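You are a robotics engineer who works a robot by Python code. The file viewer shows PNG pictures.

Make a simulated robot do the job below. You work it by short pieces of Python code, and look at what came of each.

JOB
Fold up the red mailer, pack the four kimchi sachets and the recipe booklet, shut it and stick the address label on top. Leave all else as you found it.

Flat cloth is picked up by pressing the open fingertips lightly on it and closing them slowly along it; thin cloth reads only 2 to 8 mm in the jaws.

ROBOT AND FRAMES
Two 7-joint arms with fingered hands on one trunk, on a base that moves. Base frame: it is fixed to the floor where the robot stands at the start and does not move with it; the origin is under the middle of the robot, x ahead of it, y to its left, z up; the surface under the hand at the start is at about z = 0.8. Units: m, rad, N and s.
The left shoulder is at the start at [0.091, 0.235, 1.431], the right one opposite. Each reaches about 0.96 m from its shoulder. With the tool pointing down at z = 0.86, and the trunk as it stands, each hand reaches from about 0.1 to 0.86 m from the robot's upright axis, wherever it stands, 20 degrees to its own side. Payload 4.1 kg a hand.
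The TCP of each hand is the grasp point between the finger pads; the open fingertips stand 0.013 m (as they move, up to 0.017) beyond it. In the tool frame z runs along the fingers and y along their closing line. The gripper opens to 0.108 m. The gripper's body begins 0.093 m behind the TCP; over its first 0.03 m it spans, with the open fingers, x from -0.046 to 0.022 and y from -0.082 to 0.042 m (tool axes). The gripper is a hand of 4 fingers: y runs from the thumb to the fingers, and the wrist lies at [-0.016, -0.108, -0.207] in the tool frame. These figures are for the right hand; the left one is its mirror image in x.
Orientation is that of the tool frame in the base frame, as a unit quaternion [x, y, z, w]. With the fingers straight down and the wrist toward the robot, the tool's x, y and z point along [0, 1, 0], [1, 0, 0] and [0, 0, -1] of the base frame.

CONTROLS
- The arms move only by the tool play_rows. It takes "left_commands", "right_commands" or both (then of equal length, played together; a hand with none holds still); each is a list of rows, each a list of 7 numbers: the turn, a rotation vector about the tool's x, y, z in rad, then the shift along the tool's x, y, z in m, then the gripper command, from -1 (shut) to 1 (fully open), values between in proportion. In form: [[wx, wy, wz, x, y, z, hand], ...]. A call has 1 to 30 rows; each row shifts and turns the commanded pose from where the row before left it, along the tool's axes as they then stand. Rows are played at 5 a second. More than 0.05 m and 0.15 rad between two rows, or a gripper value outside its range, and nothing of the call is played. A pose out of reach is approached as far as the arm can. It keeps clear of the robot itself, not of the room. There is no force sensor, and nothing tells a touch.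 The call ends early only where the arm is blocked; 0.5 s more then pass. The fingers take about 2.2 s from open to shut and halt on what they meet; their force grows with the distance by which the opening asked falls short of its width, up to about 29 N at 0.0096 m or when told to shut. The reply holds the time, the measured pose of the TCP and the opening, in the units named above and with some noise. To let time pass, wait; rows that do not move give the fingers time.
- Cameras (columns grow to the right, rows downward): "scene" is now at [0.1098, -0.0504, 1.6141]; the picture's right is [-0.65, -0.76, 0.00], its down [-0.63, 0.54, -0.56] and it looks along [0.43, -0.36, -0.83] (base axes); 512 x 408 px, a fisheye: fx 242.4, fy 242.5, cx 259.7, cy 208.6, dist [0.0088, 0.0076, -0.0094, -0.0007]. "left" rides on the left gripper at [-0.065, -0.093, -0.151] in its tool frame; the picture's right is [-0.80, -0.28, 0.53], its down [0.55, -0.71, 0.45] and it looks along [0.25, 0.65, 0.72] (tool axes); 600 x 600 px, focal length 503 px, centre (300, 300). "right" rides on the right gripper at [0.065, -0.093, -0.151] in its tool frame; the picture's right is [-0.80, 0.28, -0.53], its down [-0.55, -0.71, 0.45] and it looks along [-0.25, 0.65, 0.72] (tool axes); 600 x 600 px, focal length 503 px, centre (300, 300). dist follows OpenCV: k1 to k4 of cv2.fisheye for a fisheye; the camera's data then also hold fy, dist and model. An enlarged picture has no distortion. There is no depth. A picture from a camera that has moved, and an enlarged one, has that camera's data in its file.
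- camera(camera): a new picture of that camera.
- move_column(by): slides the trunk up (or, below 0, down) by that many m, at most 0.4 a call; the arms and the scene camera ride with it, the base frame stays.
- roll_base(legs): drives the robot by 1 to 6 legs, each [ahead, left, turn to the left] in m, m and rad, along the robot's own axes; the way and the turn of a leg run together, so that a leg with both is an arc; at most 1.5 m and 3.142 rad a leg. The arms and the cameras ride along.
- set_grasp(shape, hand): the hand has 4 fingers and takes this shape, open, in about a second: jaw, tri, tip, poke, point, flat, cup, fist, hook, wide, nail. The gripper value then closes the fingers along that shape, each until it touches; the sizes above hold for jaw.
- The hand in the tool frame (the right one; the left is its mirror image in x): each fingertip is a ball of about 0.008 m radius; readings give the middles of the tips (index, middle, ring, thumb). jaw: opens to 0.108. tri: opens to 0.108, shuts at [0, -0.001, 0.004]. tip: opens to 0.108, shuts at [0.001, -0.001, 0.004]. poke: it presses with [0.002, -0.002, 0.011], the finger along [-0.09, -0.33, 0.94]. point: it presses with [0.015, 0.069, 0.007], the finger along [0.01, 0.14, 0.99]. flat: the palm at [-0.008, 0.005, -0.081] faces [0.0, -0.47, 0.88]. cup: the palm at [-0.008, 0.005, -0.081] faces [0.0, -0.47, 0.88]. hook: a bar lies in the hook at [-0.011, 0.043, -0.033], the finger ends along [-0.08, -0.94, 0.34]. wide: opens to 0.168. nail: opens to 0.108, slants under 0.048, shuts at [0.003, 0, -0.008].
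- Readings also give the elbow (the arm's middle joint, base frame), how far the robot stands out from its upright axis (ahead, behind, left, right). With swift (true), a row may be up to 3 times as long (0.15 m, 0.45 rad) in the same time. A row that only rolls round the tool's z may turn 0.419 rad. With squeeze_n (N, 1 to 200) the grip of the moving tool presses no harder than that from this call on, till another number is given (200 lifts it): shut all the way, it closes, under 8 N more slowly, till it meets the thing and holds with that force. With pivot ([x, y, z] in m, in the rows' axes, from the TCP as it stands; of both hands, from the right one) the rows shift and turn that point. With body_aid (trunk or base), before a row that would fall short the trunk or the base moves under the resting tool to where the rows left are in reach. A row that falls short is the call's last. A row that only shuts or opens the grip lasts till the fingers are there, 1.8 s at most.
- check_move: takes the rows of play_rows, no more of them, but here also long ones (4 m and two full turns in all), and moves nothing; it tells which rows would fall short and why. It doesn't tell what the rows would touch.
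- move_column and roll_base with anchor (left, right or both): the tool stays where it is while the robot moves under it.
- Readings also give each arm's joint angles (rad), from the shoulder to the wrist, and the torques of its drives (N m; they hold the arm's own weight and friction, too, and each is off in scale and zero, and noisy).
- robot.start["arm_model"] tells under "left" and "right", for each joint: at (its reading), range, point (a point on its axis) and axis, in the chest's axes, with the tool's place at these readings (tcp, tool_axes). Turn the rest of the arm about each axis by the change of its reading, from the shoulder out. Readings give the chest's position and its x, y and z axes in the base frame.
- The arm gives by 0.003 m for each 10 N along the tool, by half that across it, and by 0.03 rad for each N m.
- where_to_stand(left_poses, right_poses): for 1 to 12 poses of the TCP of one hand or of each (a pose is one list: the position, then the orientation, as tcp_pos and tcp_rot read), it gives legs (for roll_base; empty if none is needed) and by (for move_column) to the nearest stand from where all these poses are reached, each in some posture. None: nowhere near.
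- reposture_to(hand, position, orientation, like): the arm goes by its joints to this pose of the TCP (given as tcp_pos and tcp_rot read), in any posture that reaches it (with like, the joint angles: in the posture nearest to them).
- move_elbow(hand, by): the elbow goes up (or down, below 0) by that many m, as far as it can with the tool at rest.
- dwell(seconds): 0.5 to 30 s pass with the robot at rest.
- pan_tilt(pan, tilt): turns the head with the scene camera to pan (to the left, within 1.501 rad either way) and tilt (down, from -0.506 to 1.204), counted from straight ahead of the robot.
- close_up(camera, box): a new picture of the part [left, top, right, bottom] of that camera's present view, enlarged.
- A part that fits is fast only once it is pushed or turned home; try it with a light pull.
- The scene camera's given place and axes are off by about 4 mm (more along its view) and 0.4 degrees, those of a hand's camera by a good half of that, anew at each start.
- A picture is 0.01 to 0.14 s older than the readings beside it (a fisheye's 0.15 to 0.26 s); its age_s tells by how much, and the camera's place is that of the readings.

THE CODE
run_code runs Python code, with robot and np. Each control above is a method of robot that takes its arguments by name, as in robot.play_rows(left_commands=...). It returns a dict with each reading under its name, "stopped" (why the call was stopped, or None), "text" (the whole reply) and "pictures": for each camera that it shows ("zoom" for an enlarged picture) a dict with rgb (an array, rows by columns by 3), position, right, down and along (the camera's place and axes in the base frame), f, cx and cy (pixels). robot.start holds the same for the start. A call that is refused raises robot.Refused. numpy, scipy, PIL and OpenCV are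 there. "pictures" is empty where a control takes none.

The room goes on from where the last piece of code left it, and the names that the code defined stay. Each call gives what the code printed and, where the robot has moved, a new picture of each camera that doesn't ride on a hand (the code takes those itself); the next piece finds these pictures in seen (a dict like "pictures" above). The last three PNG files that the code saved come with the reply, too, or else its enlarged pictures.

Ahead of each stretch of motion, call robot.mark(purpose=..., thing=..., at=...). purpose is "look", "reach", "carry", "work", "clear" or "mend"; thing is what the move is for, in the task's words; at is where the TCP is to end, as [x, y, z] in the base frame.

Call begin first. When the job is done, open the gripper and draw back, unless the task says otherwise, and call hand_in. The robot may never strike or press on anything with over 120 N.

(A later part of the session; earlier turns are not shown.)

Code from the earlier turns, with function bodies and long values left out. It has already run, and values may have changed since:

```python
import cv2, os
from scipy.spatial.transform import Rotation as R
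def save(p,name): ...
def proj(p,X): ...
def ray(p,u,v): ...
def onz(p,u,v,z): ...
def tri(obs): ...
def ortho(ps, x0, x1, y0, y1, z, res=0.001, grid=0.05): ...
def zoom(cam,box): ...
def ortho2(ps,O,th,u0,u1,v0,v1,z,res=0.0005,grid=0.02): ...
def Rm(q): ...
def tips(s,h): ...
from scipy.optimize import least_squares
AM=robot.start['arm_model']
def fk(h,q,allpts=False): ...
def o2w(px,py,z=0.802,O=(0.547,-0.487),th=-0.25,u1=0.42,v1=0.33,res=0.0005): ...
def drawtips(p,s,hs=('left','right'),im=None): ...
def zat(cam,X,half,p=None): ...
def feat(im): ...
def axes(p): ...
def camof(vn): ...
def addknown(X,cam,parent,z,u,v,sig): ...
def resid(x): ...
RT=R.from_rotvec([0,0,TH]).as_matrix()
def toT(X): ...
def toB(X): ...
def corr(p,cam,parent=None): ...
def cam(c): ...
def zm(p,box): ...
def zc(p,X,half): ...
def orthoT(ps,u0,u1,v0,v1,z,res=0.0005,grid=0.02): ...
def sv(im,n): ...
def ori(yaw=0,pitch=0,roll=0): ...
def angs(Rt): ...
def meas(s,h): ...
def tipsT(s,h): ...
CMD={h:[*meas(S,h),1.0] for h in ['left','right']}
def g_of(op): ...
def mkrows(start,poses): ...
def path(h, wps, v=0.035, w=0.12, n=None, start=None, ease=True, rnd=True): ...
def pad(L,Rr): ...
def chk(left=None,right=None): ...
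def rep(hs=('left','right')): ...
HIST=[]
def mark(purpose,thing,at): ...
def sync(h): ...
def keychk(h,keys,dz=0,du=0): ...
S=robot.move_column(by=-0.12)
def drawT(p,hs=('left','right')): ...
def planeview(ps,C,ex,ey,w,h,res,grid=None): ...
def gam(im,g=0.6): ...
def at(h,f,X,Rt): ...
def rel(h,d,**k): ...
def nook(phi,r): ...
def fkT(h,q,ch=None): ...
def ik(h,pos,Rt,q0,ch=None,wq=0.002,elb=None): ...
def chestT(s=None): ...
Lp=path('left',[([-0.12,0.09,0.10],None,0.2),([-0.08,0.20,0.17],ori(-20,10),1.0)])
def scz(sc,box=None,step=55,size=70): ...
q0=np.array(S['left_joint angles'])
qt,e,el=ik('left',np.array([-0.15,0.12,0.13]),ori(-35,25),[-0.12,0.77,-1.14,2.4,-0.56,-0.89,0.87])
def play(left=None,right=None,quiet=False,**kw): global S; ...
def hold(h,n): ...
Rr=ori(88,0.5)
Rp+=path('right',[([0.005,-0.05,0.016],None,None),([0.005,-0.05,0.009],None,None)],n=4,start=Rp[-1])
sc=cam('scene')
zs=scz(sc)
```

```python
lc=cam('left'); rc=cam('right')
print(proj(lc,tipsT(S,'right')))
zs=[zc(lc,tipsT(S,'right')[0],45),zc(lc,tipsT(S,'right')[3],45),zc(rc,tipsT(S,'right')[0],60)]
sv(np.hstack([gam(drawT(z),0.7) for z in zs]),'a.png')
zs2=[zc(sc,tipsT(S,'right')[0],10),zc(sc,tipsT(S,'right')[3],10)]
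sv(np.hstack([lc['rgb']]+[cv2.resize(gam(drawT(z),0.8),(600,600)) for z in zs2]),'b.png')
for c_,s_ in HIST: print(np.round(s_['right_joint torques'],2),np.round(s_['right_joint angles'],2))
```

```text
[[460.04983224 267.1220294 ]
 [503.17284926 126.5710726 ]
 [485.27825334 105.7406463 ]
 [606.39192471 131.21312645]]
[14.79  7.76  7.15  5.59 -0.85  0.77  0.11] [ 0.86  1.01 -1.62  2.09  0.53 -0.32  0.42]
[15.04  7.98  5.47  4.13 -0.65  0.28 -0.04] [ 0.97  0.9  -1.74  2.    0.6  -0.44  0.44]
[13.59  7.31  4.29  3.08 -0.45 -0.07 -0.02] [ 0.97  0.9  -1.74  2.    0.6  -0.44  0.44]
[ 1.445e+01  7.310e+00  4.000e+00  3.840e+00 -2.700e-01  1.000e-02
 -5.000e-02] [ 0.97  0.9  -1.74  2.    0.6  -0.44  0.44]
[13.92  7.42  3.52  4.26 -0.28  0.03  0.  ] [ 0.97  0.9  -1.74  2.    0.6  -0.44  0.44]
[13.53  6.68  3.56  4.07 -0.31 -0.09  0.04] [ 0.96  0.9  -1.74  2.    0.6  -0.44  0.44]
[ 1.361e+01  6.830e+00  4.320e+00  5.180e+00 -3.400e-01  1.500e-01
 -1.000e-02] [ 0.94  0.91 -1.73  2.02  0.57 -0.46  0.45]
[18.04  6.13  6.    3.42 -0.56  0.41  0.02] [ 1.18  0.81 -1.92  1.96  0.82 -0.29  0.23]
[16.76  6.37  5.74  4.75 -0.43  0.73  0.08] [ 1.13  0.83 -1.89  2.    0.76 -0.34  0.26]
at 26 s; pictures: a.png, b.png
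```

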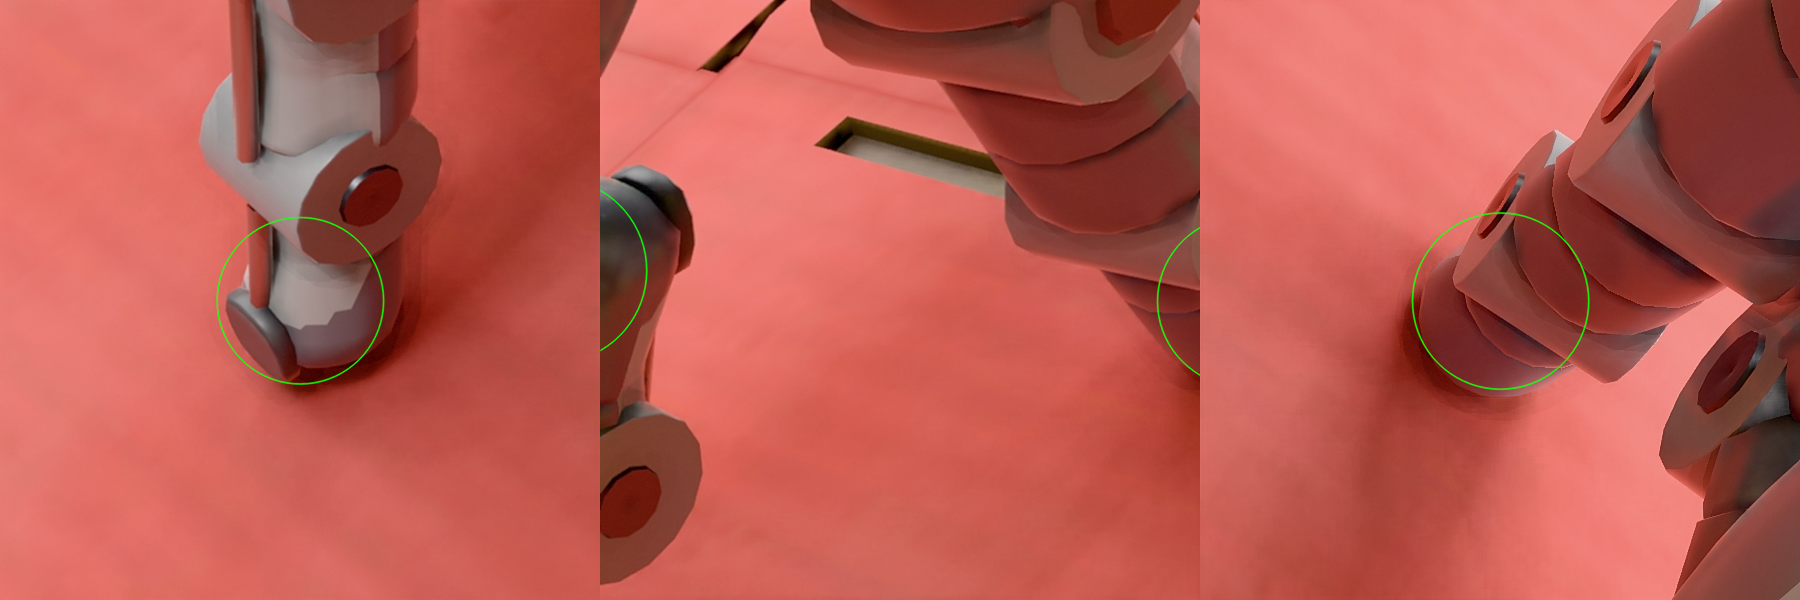

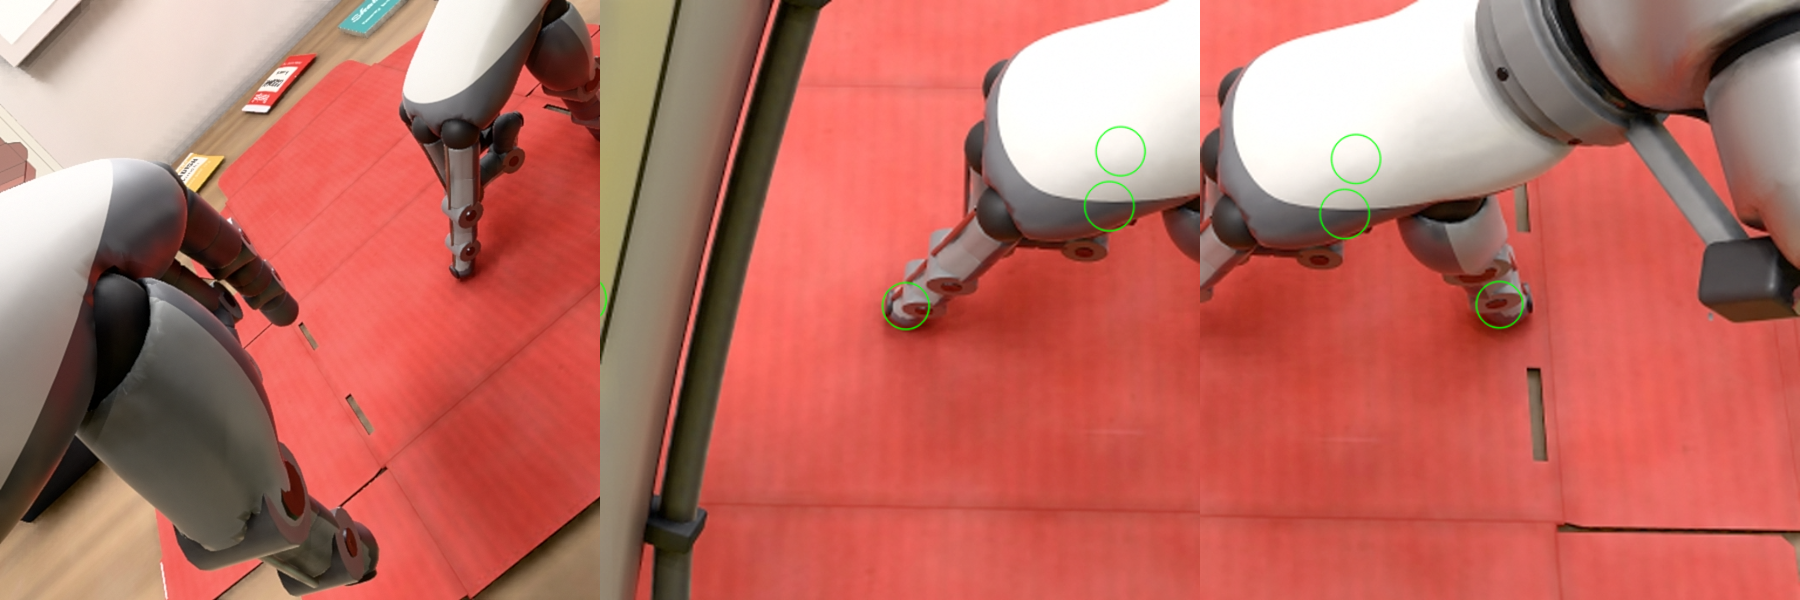

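```python
play(None,rel('right',[0,0,-0.003],n=2))
play(None,rel('right',[-0.015,0,0],n=4))
sc=cam('scene')
zs=[zc(sc,[-0.12,-0.05,0],45),zc(sc,[-0.12,-0.2,0],45)]
sv(orthoT(zs,-0.22,0.0,-0.3,0.1,0.002,res=0.0004,grid=0.02),'a.png')
```

```text
right tcp [-10.9 -48.7   9. ] err [-0.9  1.3  3. ] ang [88.4  0.5 -0.2] rerr 0.008 open 0.1034 nail
   tips [[-9.6, 10.7, 6.3], [-0.6, -53.6, 60.8], [15.4, -57.4, 68.8], [-4.9, -111.9, 7.4]]
   q [1.133, 0.822, -1.89, 1.997, 0.764, -0.332, 0.255] elbow [-0.07 -0.43  0.41]
   tau [14.9, 6.79, 3.78, 2.29, -0.26, 0.03, 0.01]
t 26.5 chest [-0.468  0.002  0.495]
right tcp [-24.6 -50.1   9.1] err [ 0.4 -0.1  3.1] ang [88.3  0.3 -0.3] rerr 0.009 open 0.1058 nail
   tips [[-22.6, 12.2, 6.6], [-14.4, -54.8, 60.9], [1.5, -58.6, 69.0], [-19.6, -111.0, 6.8]]
   q [1.091, 0.836, -1.862, 2.033, 0.71, -0.379, 0.276] elbow [-0.08 -0.44  0.4 ]
   tau [12.69, 4.89, 1.66, 4.85, 0.28, 0.15, 0.23]
t 27.8 chest [-0.467  0.002  0.495]
at 28 s; pictures: scene, a.png
```

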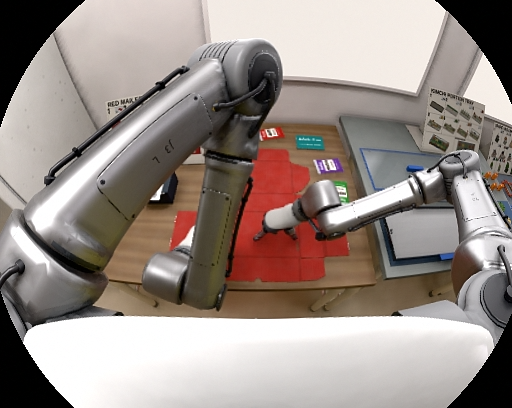

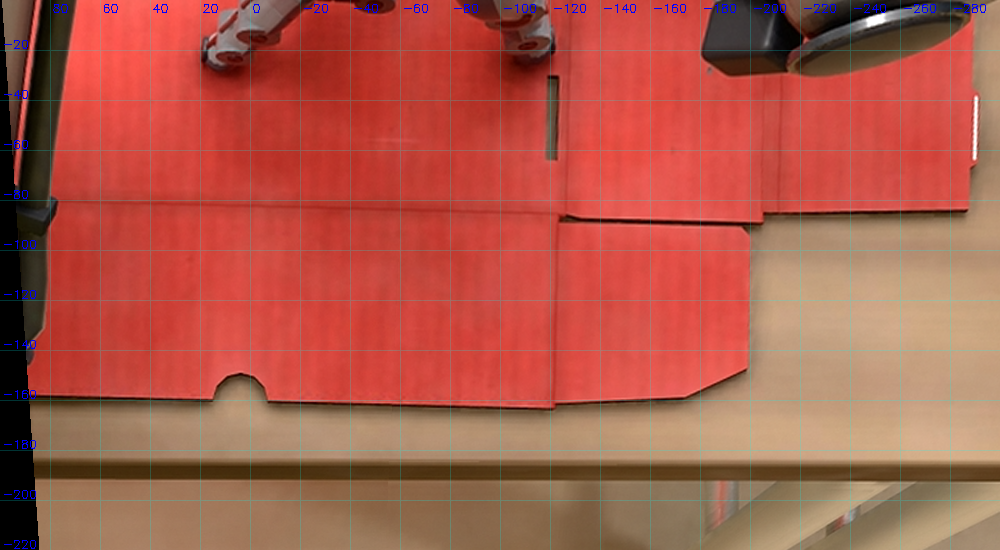

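```python
mark('mend','red mailer: hold base with the pads',[0.0,-0.12,0.04])
Rr=ori(80,-25)
play(None,path('right',[([-0.025,-0.055,0.025],None,None),([-0.015,-0.115,0.075],Rr,None)]),quiet=True)
S=robot.set_grasp(shape='flat',hand='right'); rep(['right']); print(S['right_fingertips'])
lc=cam('left'); sc=cam('scene')
sv(np.hstack([drawT(lc),cv2.resize(drawT(zc(sc,CMD['right'][0],50)),(600,600)),cam('right')['rgb']]),'a.png')
```

```text
right tcp [ -15.6 -115.    75.7] err [-0.6  0.   0.7] ang [ 80.1 -24.6   0.1] rerr 0.007 open 0.1037 flat
   tips [[-10.2, -12.7, 55.9], [13.9, -14.1, 43.5], [35.8, -25.4, 52.3], [-19.0, -55.7, 78.4]]
   q [1.41, 0.841, -1.962, 2.199, 0.99, -0.789, 0.447] elbow [-0.04 -0.41  0.5 ]
   tau [18.74, 6.31, 6.92, 3.43, -0.89, 0.52, 0.1]
t 30.4 chest [-0.466  0.003  0.494]
[[0.0123, 0.1007, -0.0243], [-0.0117, 0.1084, -0.0142], [-0.0352, 0.098, -0.0192], [0.0136, 0.0514, -0.0265]]
at 30 s; pictures: scene, a.png
```

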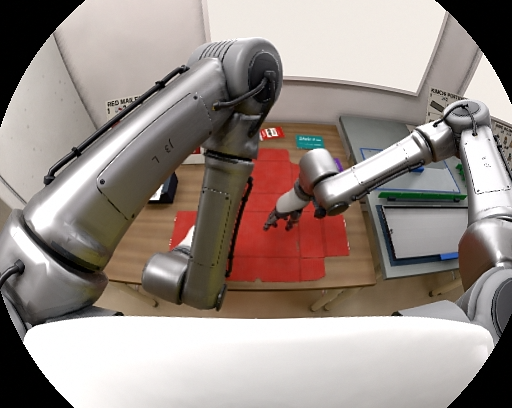

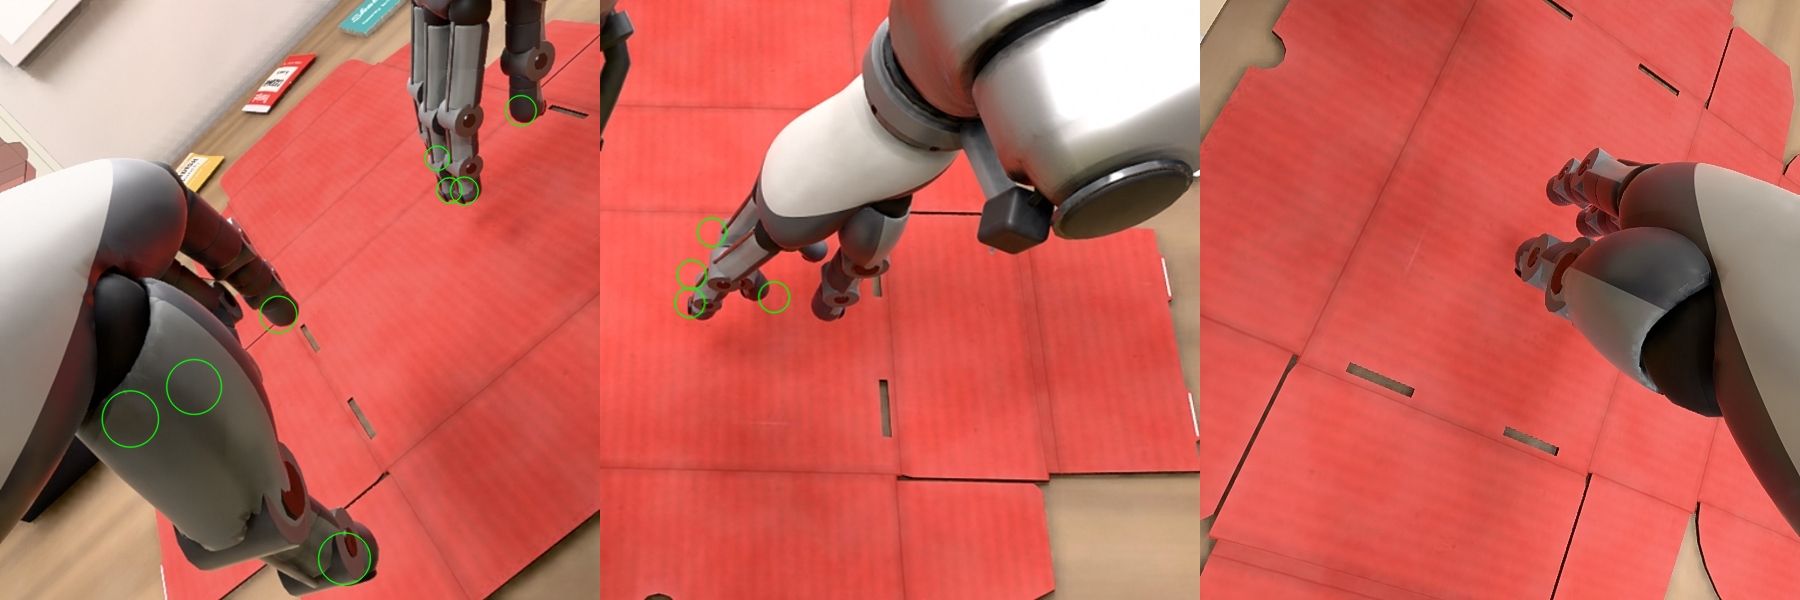

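```python
lc=cam('left'); sc=cam('scene')
sv(np.hstack([drawT(lc),cv2.resize(drawT(zc(sc,CMD['right'][0],50)),(600,600)),cam('right')['rgb']]),'a.png')
r=robot.check_move(right_commands=[[0,0,0,0,0,0,1]]); print(r['text'])
k=[k for k in r if 'fingertips' in k][0]; X=toT(np.array(r[k])); p,Rt=meas(S,'right'); print((X-p)@Rt, X)
```

```text
every row is in reach
right fingertips at the last pose, as now bent (base frame): [[0.534, -0.5, 0.856], [0.557, -0.507, 0.844], [0.575, -0.524, 0.853], [0.515, -0.54, 0.88]]
[[ 0.01186767  0.10125969 -0.02246807]
 [-0.01199721  0.10906608 -0.01290106]
 [-0.03538885  0.09797256 -0.017776  ]
 [ 0.01271991  0.05101233 -0.02585586]] [[-0.00985617 -0.01302988  0.054     ]
 [ 0.01416257 -0.01407874  0.042     ]
 [ 0.03583046 -0.026058    0.051     ]
 [-0.01829111 -0.0565023   0.078     ]]
at 30 s; pictures: scene, a.png
```

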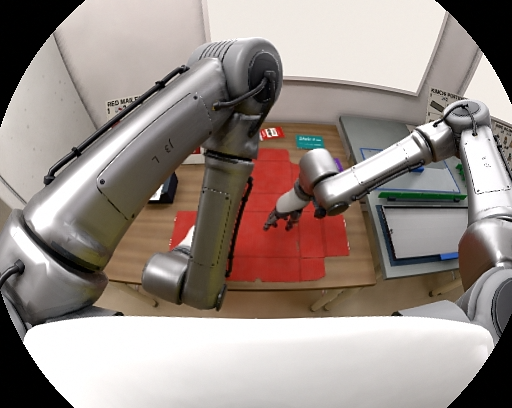

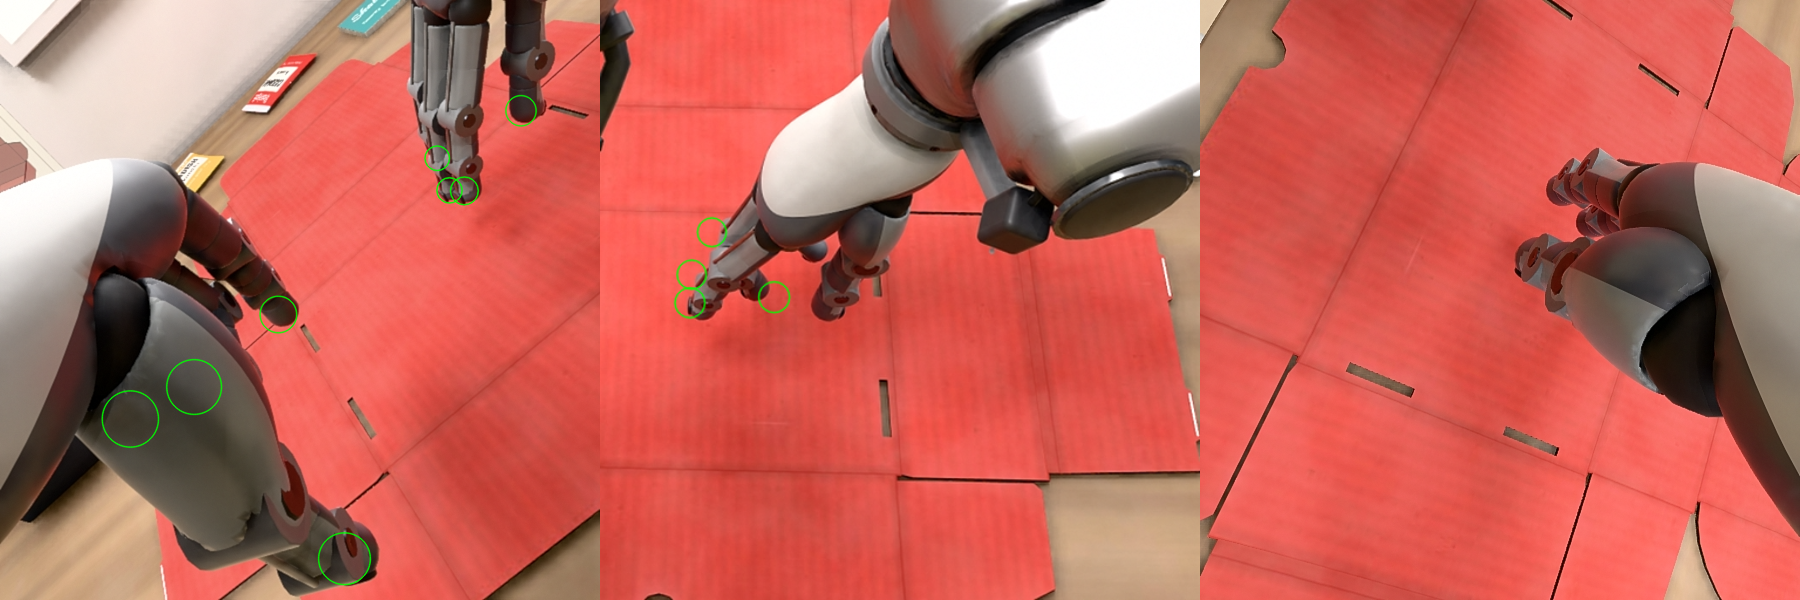

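```python
def loc(h,i): return np.array(S[h+'_fingertips'][i])
def tcp_for(X,Rt,l): return np.asarray(X,float)-Rt@np.asarray(l)
mark('reach','red mailer: hold base',[0.0,-0.1,0.035])
play(None,path('right',[(tcp_for([0.003,-0.003,0.02],Rr,loc('right',1)),Rr,None)],n=3))
print(S['right_fingertips']); FLATR=np.array(S['right_fingertips'])
play(None,path('right',[(tcp_for([0.003,-0.003,0.005],Rr,FLATR[1]),Rr,None)],n=3))
mark('carry','red mailer: draw it to the table edge',CMD['right'][0]+[-0.015,0,0])
play(None,rel('right',[-0.015,0,0],n=4))
sc=cam('scene')
zs=[zc(sc,[-0.12,-0.05,0],45),zc(sc,[-0.12,-0.2,0],45)]
sv(orthoT(zs,-0.22,0.04,-0.3,0.1,0.002,res=0.0004,grid=0.02),'a.png')
```

```text
right tcp [ -26.8 -102.3   53.6] err [-0.1  1.4  0.7] ang [ 80.1 -24.7   0.1] rerr 0.005 open 0.0001 flat
   tips [[-20.4, 3.9, 33.0], [4.3, 7.5, 25.4], [26.5, -4.4, 34.0], [-30.4, -38.8, 58.4]]
   q [1.353, 0.798, -1.96, 2.176, 0.92, -0.808, 0.494] elbow [-0.04 -0.4   0.48]
   tau [18.49, 6.3, 6.86, 3.85, -0.97, 0.52, 0.02]
t 31.4 chest [-0.466  0.003  0.495]
[[0.012, 0.1046, -0.0254], [-0.0117, 0.1149, -0.0218], [-0.0356, 0.1041, -0.0264], [0.0145, 0.0542, -0.0302]]
right tcp [ -29.1 -112.1   34.7] err [-0.9  0.5  0.9] ang [ 80.1 -24.2  -0. ] rerr 0.014 open 0.0001 flat
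   tips [[-22.7, -5.8, 15.0], [2.6, -0.8, 7.6], [24.2, -14.1, 16.1], [-32.7, -48.8, 40.0]]
   q [1.307, 0.803, -1.969, 2.152, 0.874, -0.789, 0.482] elbow [-0.05 -0.41  0.46]
   tau [17.79, 5.93, 5.87, 3.26, -0.74, 0.15, 0.01]
t 32.5 chest [-0.467  0.003  0.493]
right tcp [ -44.1 -111.2   35.3] err [-0.9  1.4  1.5] ang [ 79.8 -24.4  -0.3] rerr 0.012 open 0.0001 flat
   tips [[-37.1, -5.0, 15.2], [-11.8, -1.8, 6.2], [9.8, -13.4, 16.5], [-47.4, -47.7, 40.3]]
   q [1.285, 0.812, -1.965, 2.189, 0.822, -0.822, 0.524] elbow [-0.05 -0.42  0.45]
   tau [16.64, 5.52, 5.07, 4.22, -0.41, 0.33, -0.1]
t 33.8 chest [-0.466  0.004  0.493]
at 34 s; pictures: scene, a.png
```

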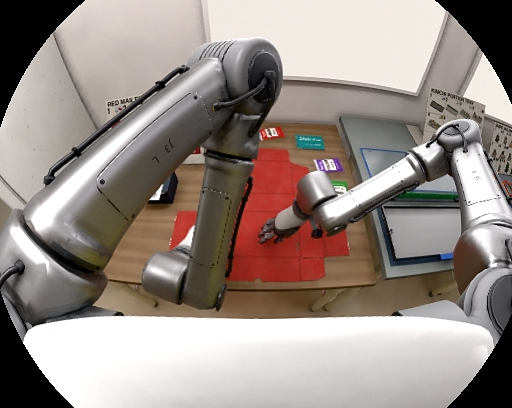

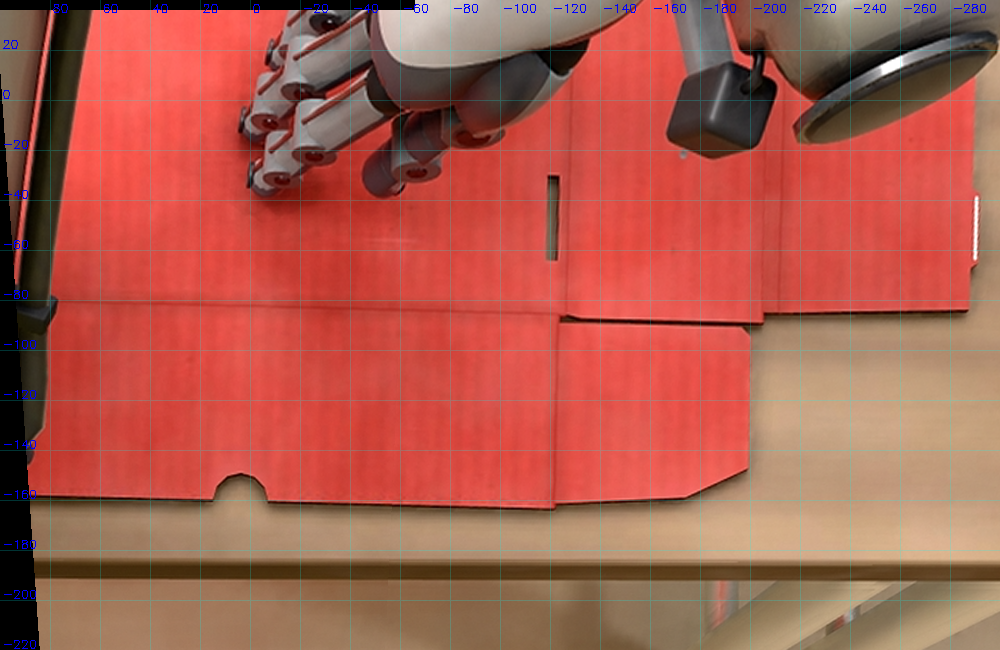

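```python
lc=cam('left'); rc=cam('right')
zs=[zc(lc,tipsT(S,'right')[1],45),zc(rc,tipsT(S,'right')[1],60),zc(sc,tipsT(S,'right')[1],10)]
sv(np.hstack([cv2.resize(gam(drawT(z),0.7),(600,600)) for z in zs]),'a.png')
def jac(h,s):
    q=s[h+'_joint angles']; c0,A=chestT(s); m=AM[h]; Rr=np.eye(3); t=np.zeros(3); ax=[]; pt=[]; Rs=[]
    for i in range(7):
        a=np.array(m['axis'][i]); a/=np.linalg.norm(a); p=np.array(m['point'][i])
        pt.append(c0+A@(Rr@p+t)); ax.append(A@Rr@a)
        Ri=R.from_rotvec(a*(q[i]-m['at'][i])).as_matrix(); t=Rr@(p-Ri@p)+t; Rr=Rr@Ri; Rs.append(A@Rr)
    return np.array(ax),np.array(pt),Rs
for i,(c_,s_) in enumerate(HIST):
    h='right'; ax,pt,Rs=jac(h,s_); p,Rt=meas(s_,h); com=p+Rt@np.array([-0.012,-0.05,-0.13])
    g=[np.dot(ax[j],np.cross(com-pt[j],[0,0,1.])) for j in (4,5,6)]
    print(i,np.round(np.array(g)*13,2),s_[h+'_joint torques'][4:],np.round((p-c_[h][0])*1000,1))
```

```text
0 [-0.83  0.81  0.  ] [-0.85, 0.77, 0.11] [-1.9  0.7  2.4]
1 [-0.84  0.66 -0.  ] [-0.65, 0.28, -0.04] [-0.5  1.3  1.2]
2 [-0.84  0.67 -0.  ] [-0.45, -0.07, -0.02] [-0.3  1.8  2.1]
3 [-0.83  0.67  0.01] [-0.27, 0.01, -0.05] [-0.5  1.7  2.1]
4 [-0.83  0.67  0.  ] [-0.28, 0.03, 0.0] [-0.4  1.6  2.5]
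5 [-0.82  0.65  0.01] [-0.31, -0.09, 0.04] [-0.2  0.2  3.2]
6 [-0.83  0.65  0.01] [-0.34, 0.15, -0.01] [ 5.  -0.5  1.8]
7 [-0.69  0.74  0.02] [-0.56, 0.41, 0.02] [-1.6  0.8  1.7]
8 [-0.74  0.72  0.01] [-0.43, 0.73, 0.08] [0.1 0.5 2.2]
9 [-0.73  0.72  0.02] [-0.26, 0.03, 0.01] [-0.9  1.3  3. ]
10 [-0.76  0.71  0.02] [0.28, 0.15, 0.23] [ 0.4 -0.1  3.1]
11 [-0.78  0.22  0.  ] [-0.74, 0.26, 0.02] [-0.7 -0.5  0.8]
12 [-0.79  0.24  0.  ] [-0.97, 0.52, 0.02] [-0.1  1.4  0.7]
13 [-0.78  0.22  0.  ] [-0.74, 0.15, 0.01] [-0.9  0.5  0.9]
14 [-0.79  0.24  0.01] [-0.41, 0.33, -0.1] [-0.9  1.4  1.5]
at 34 s; pictures: a.png
```

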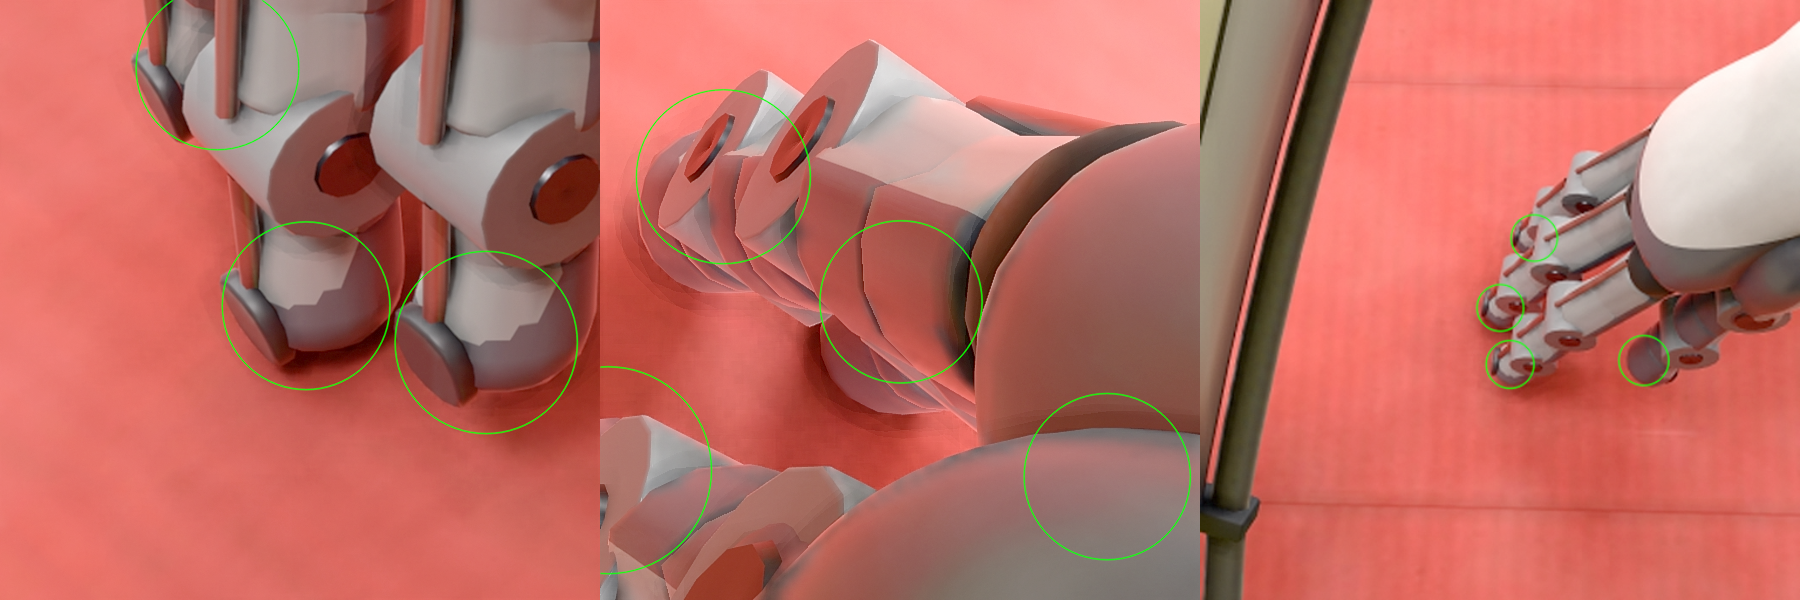

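```python
def arcpath(h,l,wps,n=None,**k):
    # like path, but for the point l (tool frame); wps are (point,R,grip)
    st=k.pop('start',None) or CMD[h]; l=np.asarray(l,float)
    ps=path(h,wps,start=(st[0]+st[1]@l,st[1],st[2]),n=n,**k)
    return [(p-Rt@l,Rt,g) for p,Rt,g in ps]
def ptof(h,l): return CMD[h][0]+CMD[h][1]@np.asarray(l)
Rr=ori(80,-6)
mark('mend','red mailer: hold base with the pads',[0.0,-0.11,0.0])
play(None,arcpath('right',FLATR[1],[([0.0,-0.003,0.009],ori(80,-12),None),([0.003,-0.003,0.008],Rr,None),([0.003,-0.003,-0.001],Rr,None)],n=7))
print(S['right_fingertips'])
mark('carry','red mailer: draw it to the table edge',CMD['right'][0]+[-0.015,0,0])
play(None,rel('right',[-0.015,0,0],n=4))
sc=cam('scene')
zs=[zc(sc,[-0.12,-0.05,0],45),zc(sc,[-0.12,-0.2,0],45)]
sv(orthoT(zs,-0.22,0.04,-0.3,0.1,0.002,res=0.0004,grid=0.02),'a.png')
```

```text
right tcp [ -30.1 -113.5   -7.4] err [-1.3  2.2  3.3] ang [80.4 -3.9 -0.4] rerr 0.038 open 0.0001 flat
   tips [[-24.4, -6.9, 10.7], [0.1, -1.7, 4.5], [22.5, -15.2, 12.1], [-35.2, -55.7, 18.9]]
   q [1.016, 0.951, -1.861, 2.063, 0.578, -0.426, 0.401] elbow [-0.11 -0.48  0.4 ]
   tau [13.35, 7.14, 3.36, 2.5, -0.2, -0.47, 0.03]
t 35.7 chest [-0.468  0.002  0.492]
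[[0.012, 0.1046, -0.0254], [-0.0112, 0.1142, -0.0197], [-0.0356, 0.1041, -0.0264], [0.0145, 0.0542, -0.0302]]
right tcp [ -43.5 -115.7   -8.5] err [0.2 0.1 2.2] ang [79.9 -4.9 -0.2] rerr 0.020 open 0.1038 flat
   tips [[-37.6, -9.2, 9.8], [-10.7, -0.1, 7.8], [10.7, -16.7, 8.0], [-48.0, -57.4, 16.9]]
   q [0.988, 0.955, -1.852, 2.094, 0.541, -0.476, 0.428] elbow [-0.12 -0.48  0.39]
   tau [13.6, 7.02, 4.3, 5.46, -0.55, 0.3, -0.03]
t 37.0 chest [-0.467  0.003  0.494]
at 37 s; pictures: scene, a.png
```

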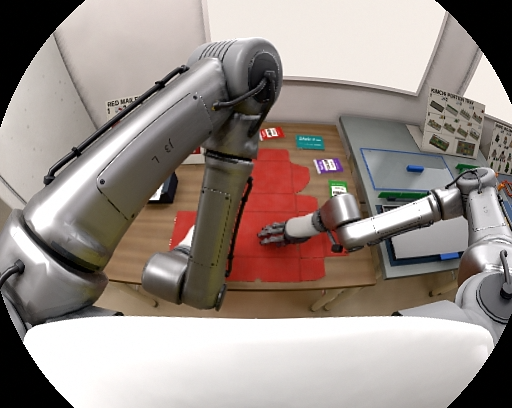

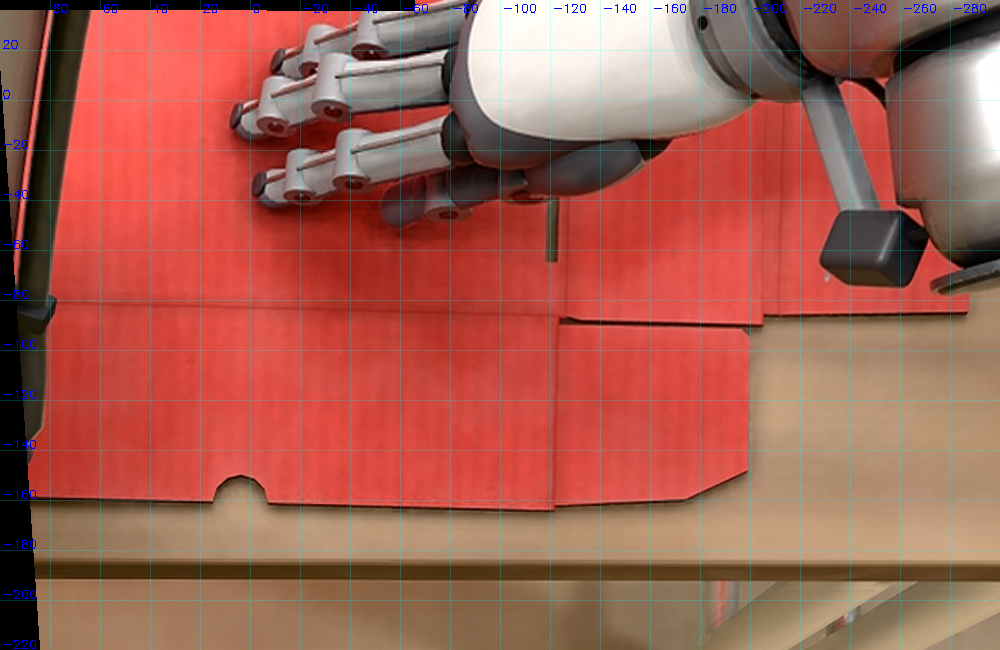

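```python
def Hm(axis,pt,deg):
    T=np.eye(4); Rr=R.from_rotvec(np.array(axis,float)*np.radians(deg)).as_matrix(); T[:3,:3]=Rr; T[:3,3]=np.array(pt)-Rr@np.array(pt); return T
BOX=dict(u=0,v=0,th=0,tilt=0,z=0,F=0,B=0,L=0,T=0,eFL=0,eFR=0,eBL=0,eBR=0,sL=0,sR=0,aL=0,aR=0,bL=0,bR=0,dL=0,dR=0)
ZM=0.001
def panels(b=None,**kw):
    b=dict(b or BOX,**kw); m=lambda a:np.array([[x/1000,y/1000,ZM] for x,y in a])
    T0=np.eye(4); T0[:3,:3]=R.from_euler('ZY',[b['th'],-b['tilt']],degrees=True).as_matrix(); T0[:3,3]=[b['u'],b['v'],b['z']]
    o={}
    def add(n,T,pts): o[n]=m(pts)@T[:3,:3].T+T[:3,3]
    add('base',T0,[(-81,-129),(81,-129),(81,129),(-81,129)])
    TF=T0@Hm([0,1,0],[-.081,0,ZM],b['F']); add('F',TF,[(-81,125.5),(-159.5,125.5),(-159.5,11),(-149,0),(-159.5,-11),(-159.5,-125.5),(-81,-125.5)])
    TB=T0@Hm([0,-1,0],[.081,0,ZM],b['B']); add('B',TB,[(81,125.5),(160.5,125.5),(160.5,-125.5),(81,-125.5)])
    TL=TB@Hm([0,-1,0],[.1605,0,ZM],b['L']); add('L',TL,[(160.5,117.3),(320.5,117.3),(320.5,-117.3),(160.5,-117.3)])
    TT=TL@Hm([0,-1,0],[.3205,0,ZM],b['T']); add('T',TT,[(320.5,112.5),(371,112.5),(386.5,106),(392.7,91),(392.7,-91),(386.5,-106),(371,-112.5),(320.5,-112.5)])
    for n,s in (('L',1),('R',-1)):
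        ear=[(85,125.5),(85,198.5),(89,202.5),(142,202.5),(154,178),(158,125.5)]
        add('eF'+n,TF@Hm([s,0,0],[0,s*.1255,ZM],b['eF'+n]),[(-x,s*y) for x,y in ear])
        add('eB'+n,TB@Hm([s,0,0],[0,s*.1255,ZM],b['eB'+n]),[(x,s*y) for x,y in ear])
        T1=T0@Hm([s,0,0],[0,s*.129,ZM],b['s'+n]); add('s'+n,T1,[(-83,s*129),(-83,s*207),(83,s*207),(83,s*129)])
        T2=T1@Hm([s,0,0],[0,s*.207,ZM],b['a'+n]); add('a'+n,T2,[(-79.5,s*207),(-79.5,s*213.5),(79.5,s*213.5),(79.5,s*207)])
        T3=T2@Hm([s,0,0],[0,s*.2135,ZM],b['b'+n]); add('b'+n,T3,[(x,s*y) for x,y in [(-79.3,213.5),(-76.3,289.3),(-59,289.3),(-57,292.5),(-30,292.5),(-28,289.3),(28,289.3),(30,292.5),(57,292.5),(59,289.3),(76.3,289.3),(79.3,213.5)]])
        add('d'+n,TL@Hm([s,0,0],[0,s*.1173,ZM],b['d'+n]),[(x,s*y) for x,y in [(163,117.3),(164.5,129),(170,140),(180,152),(193,164),(230,186),(289,186),(313,117.3)]])
        for k,sg in (('f',-1),('b',1)): add('slot'+n+k,T0,[(sg*27,s*119.5),(sg*60.3,s*119.5),(sg*60.3,s*124),(sg*27,s*124)])
    return o
def over(p,b=None,only=None,g=1.0,tips_=True,col=(0,255,255),**kw):
    im=drawT(dict(p,rgb=gam(p['rgb'],g)),('left','right') if tips_ else ())
    ov=im.copy()
    for n,pts in panels(b,**kw).items():
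        if only and n not in only: continue
        for a,b_ in zip(pts,np.roll(pts,-1,0)):
            uv=proj(p,np.linspace(a,b_,8))
            if np.all(np.isfinite(uv)) and abs(uv).max()<20000: cv2.polylines(ov,[np.round((uv-.5)*8).astype(np.int32)],False,col,1,cv2.LINE_AA,3)
    return cv2.addWeighted(im,0.35,ov,0.65,0)
def fitbox(obs,free,b=None,prior=None):
    # obs: (picture,panel,vertex,u,v)
    b=dict(b or BOX); sc_=np.array([0.001 if k in('u','v','z') else 1 for k in free]); x0=np.array([b[k] for k in free])
    def f(x):
        pp=panels(dict(b,**dict(zip(free,x))))
        return np.r_[np.concatenate([np.cross(pp[n][i]-p['position'],ray(p,u,v))*1000 for p,n,i,u,v in obs]),0.01*(x-x0)/sc_]
    s_=least_squares(f,x0,x_scale=sc_); b.update(dict(zip(free,map(float,s_.x))))
    print({k:round(b[k],4 if k in('u','v','z') else 1) for k in free},'res mm',np.linalg.norm(s_.fun[:3*len(obs)].reshape(-1,3),axis=1).round(1))
    return b
BOX.update(u=-0.0015,v=0.002,th=-1.45)
sv(over(zm(sc,[190,140,360,300])),'a.png')
# probe the body: tool pointing back toward the robot at table height
for z in [0.0,-0.05]:
    ps=[(np.array([-0.15,-0.25,0.1]),ori(90,0),1.)]+[(np.array([u,-0.05,z]),ori(90,10),1.) for u in np.arange(-0.2,-0.46,-0.02)]
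    print(robot.check_move(right_commands=mkrows(CMD['right'],ps))['text'])
```

```text
every row is in reach
right fingertips at the last pose, as now bent (base frame): [[0.119, -0.333, 0.846], [0.146, -0.325, 0.848], [0.167, -0.343, 0.846], [0.106, -0.381, 0.84]]
every row is in reach
right fingertips at the last pose, as now bent (base frame): [[0.119, -0.333, 0.796], [0.146, -0.325, 0.798], [0.167, -0.343, 0.796], [0.106, -0.381, 0.79]]
at 37 s; pictures: scene, a.png
```

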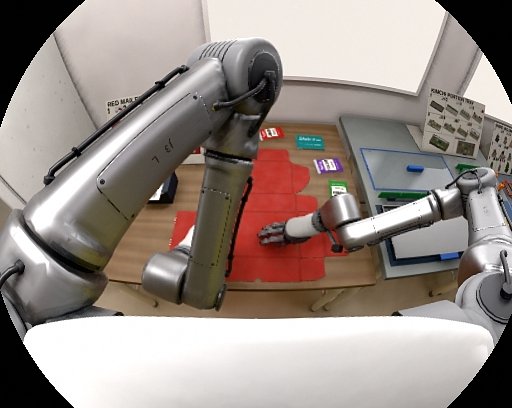

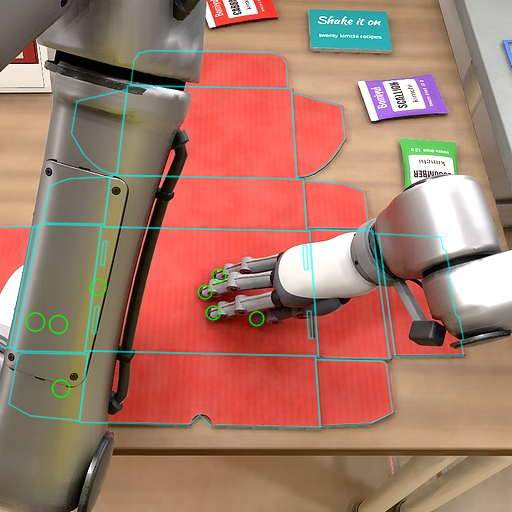

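```python
Rr=ori(18,-15); LM=FLATR[1]
mark('reach','red mailer: far edge',[0.3,-0.03,0.02])
Rp=arcpath('right',LM,[([0.0,-0.02,0.04],ori(75,-10),None),([0.37,-0.005,0.05],Rr,None),([0.406,0.004,0.03],Rr,None)],v=0.04)
Rp+=arcpath('right',LM,[([0.406,0.004,0.0035],Rr,None)],n=4,start=Rp[-1])
play(None,Rp); print(S['right_fingertips'])
mark('carry','red mailer: draw it to the table edge',CMD['right'][0]+[-0.03,0,0])
play(None,rel('right',[-0.03,0,0],n=6))
sc=cam('scene'); rc=cam('right')
sv(np.hstack([cv2.resize(over(zm(sc,[190,140,360,300])),(600,600)),over(rc)]),'a.png')
```

```text
right tcp [293.2 -19.4  13.5] err [1.7 1.5 1.3] ang [ 18.3 -14.6   0. ] rerr 0.009 open 0.0001 flat
   tips [[391.2, 26.4, 13.7], [406.9, 6.2, 5.9], [407.1, -17.7, 12.0], [345.6, 13.2, 29.0]]
   q [1.229, 0.271, -1.588, 0.888, 1.208, -0.798, 0.737] elbow [-0.02 -0.23  0.38]
   tau [24.68, 6.33, 5.27, 0.76, -0.95, 0.32, 0.08]
t 41.8 chest [-0.467  0.004  0.497]
[[0.0127, 0.1039, -0.0273], [-0.0115, 0.1141, -0.0219], [-0.0342, 0.1055, -0.026], [0.0145, 0.0542, -0.0302]]
right tcp [261.4 -18.9  13.8] err [-0.1  2.   1.6] ang [ 18.3 -14.9   0.1] rerr 0.005 open 0.0001 flat
   tips [[359.4, 26.8, 13.5], [377.2, 8.3, 5.2], [375.3, -17.4, 11.8], [313.9, 13.6, 29.1]]
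   q [1.222, 0.363, -1.623, 1.107, 1.096, -0.82, 0.918] elbow [-0.02 -0.26  0.38]
   tau [24.49, 6.1, 6.98, 1.23, -1.04, 0.41, 0.06]
t 44.2 chest [-0.466  0.003  0.496]
at 44 s; pictures: scene, a.png
```

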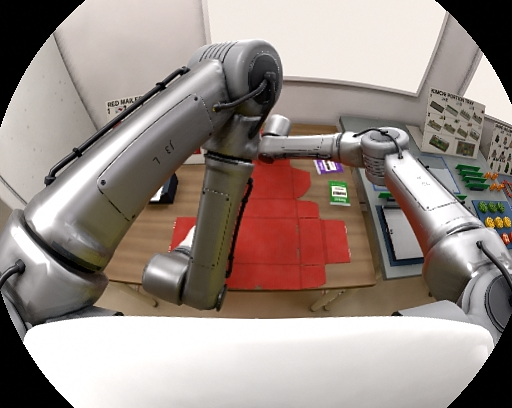

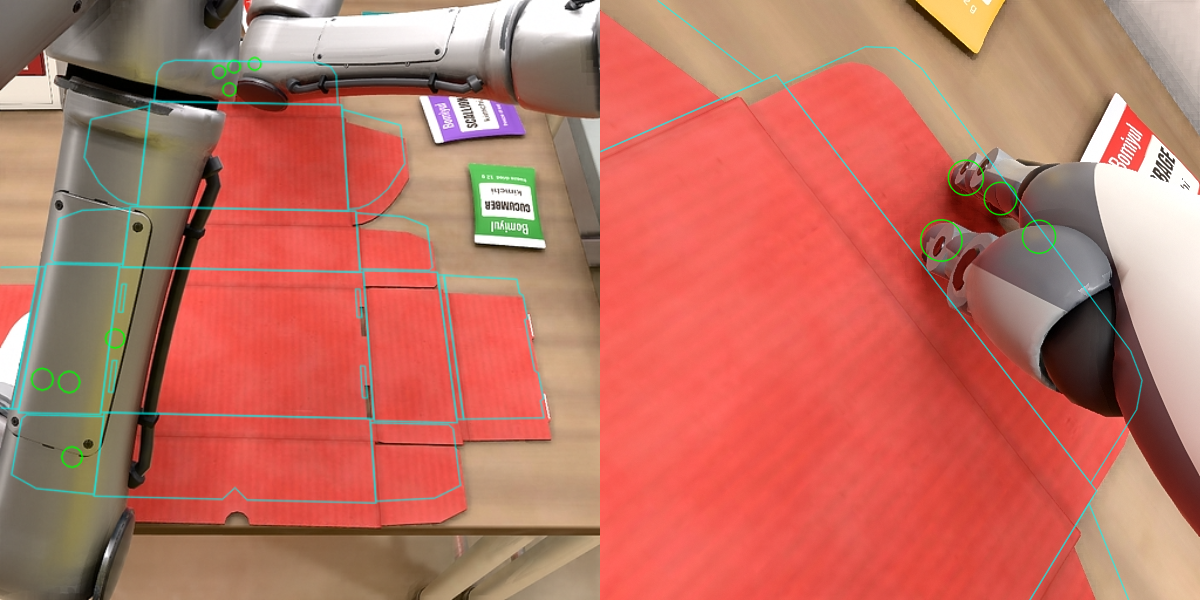

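```python
mark('carry','red mailer: draw it to the table edge',CMD['right'][0]+[-0.116,0,0])
play(None,rel('right',[-0.116,0,0],v=0.012))
sc=cam('scene'); rc=cam('right'); lc=cam('left')
BOX.update(u=-0.139)
sv(np.hstack([cv2.resize(over(zm(sc,[190,170,360,330])),(600,600)),over(rc),over(lc)]),'a.png')
```

```text
right tcp [145.8 -21.1  13.2] err [ 0.3 -0.2  1. ] ang [ 18.2 -14.7   0.1] rerr 0.006 open 0.0001 flat
   tips [[243.9, 24.5, 13.2], [258.0, 4.0, 4.6], [259.7, -19.7, 11.5], [198.3, 11.4, 28.7]]
   q [1.148, 0.552, -1.658, 1.628, 0.768, -0.974, 1.316] elbow [-0.04 -0.34  0.38]
   tau [21.15, 5.59, 7.78, 3.05, -0.85, 0.24, -0.01]
t 47.3 chest [-0.467  0.003  0.494]
at 47 s; pictures: scene, a.png
```

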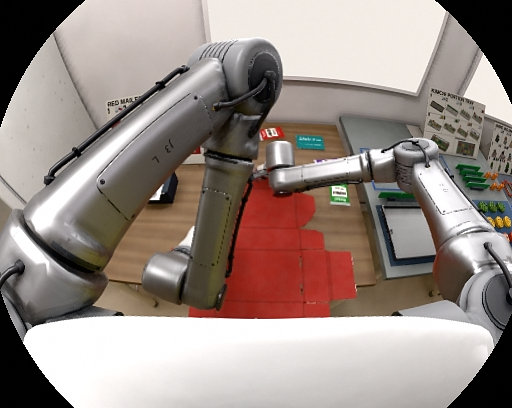

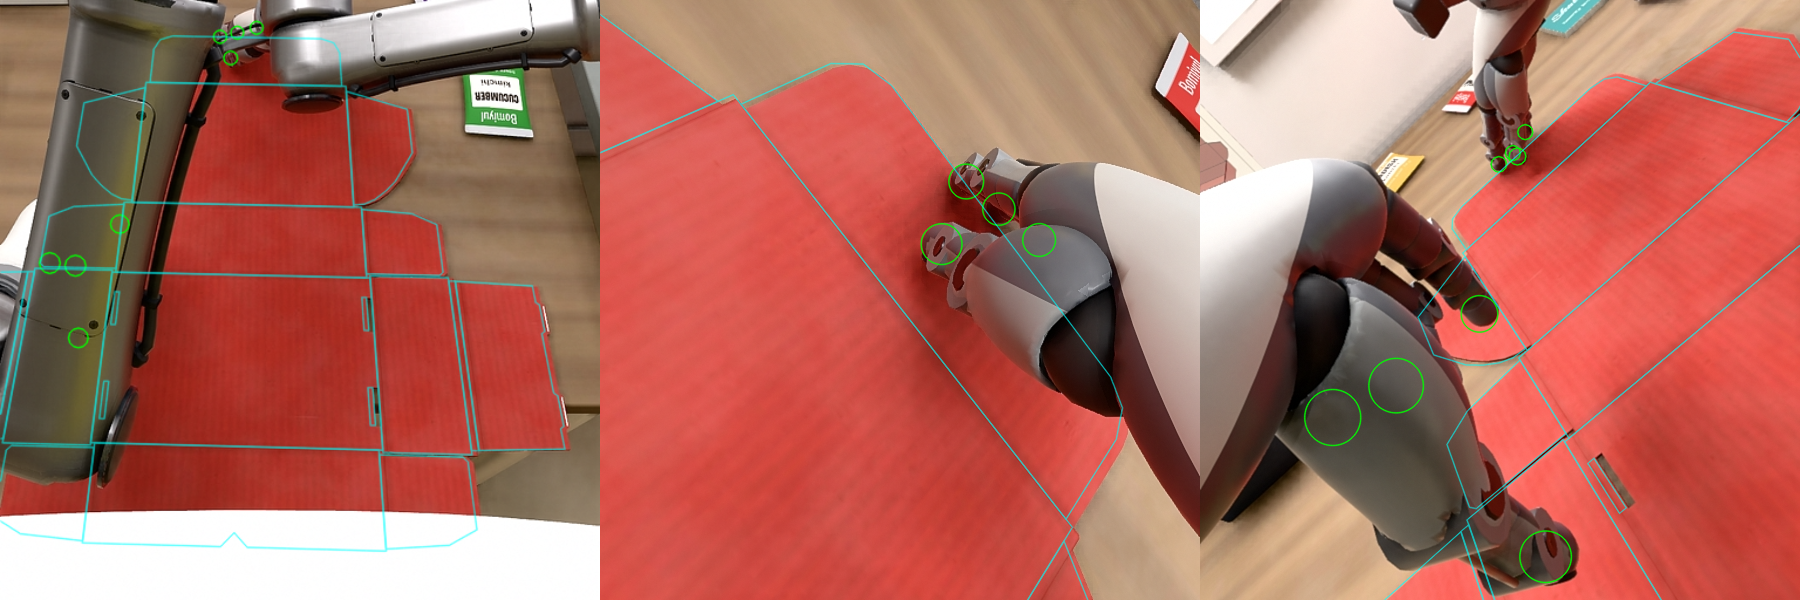

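```python
mark('reach','red mailer: hold base',[-0.119,-0.05,0.05])
play(None,path('right',[(CMD['right'][0]+[0.004,0,0.025],None,None),([0.0,-0.09,0.08],ori(80,0),None)]),quiet=True)
S=robot.set_grasp(shape='nail',hand='right')
before={h:meas(S,h) for h in CMD}
S=robot.roll_base(legs=[[-0.12,0,0]])
for h in CMD: sync(h)
rep(); print(S['robot x, y, heading'])
def pose_args(p,Rt): return dict(position=[float(a) for a in toB(p)],orientation=[float(a) for a in R.from_matrix(RT@Rt).as_quat()])
pL=np.array([-0.25,0.14,0.12]); RL=ori(-35,25)
qt,e,el=ik('left',pL,RL,[-0.12,0.77,-1.14,2.4,-0.56,-0.89,0.87]); print(qt.round(2),e,el)
```

```text
left tcp [-229.5  114.3  116.1] err [0. 0. 0.] ang [-12.6   8.7   0.1] rerr 0.000 open 0.0839 nail
   tips [[-180.6, 103.5, 119.6], [-239.5, 126.1, 165.8], [-240.7, 144.0, 173.7], [-276.1, 130.8, 105.3]]
   q [1.908, -0.148, -2.494, 2.513, -2.737, 1.602, 0.093] elbow [-0.18  0.04  0.55]
   tau [16.96, 6.31, 1.71, 3.82, 0.61, 1.12, -0.08]
right tcp [-119.3  -90.1   78.2] err [0. 0. 0.] ang [80.1  0.2 -0.1] rerr 0.000 open 0.1007 nail
   tips [[-108.7, -30.1, 75.5], [-111.6, -96.4, 129.3], [-93.6, -102.8, 138.4], [-123.0, -151.6, 76.3]]
   q [1.251, 0.998, -1.934, 2.157, 0.648, -0.346, 0.51] elbow [-0.21 -0.48  0.47]
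   tau [17.78, 6.82, 7.05, 3.73, -0.72, 0.76, 0.04]
t 53.6 chest [-0.586  0.003  0.494]
[-0.023, -0.3375, -0.253]
[-0.2   0.96 -0.99  2.49 -0.52 -0.7   0.96] 1.4650436006118518e-05 [-0.57194852  0.54250797  0.2552597 ]
at 54 s; pictures: scene
```

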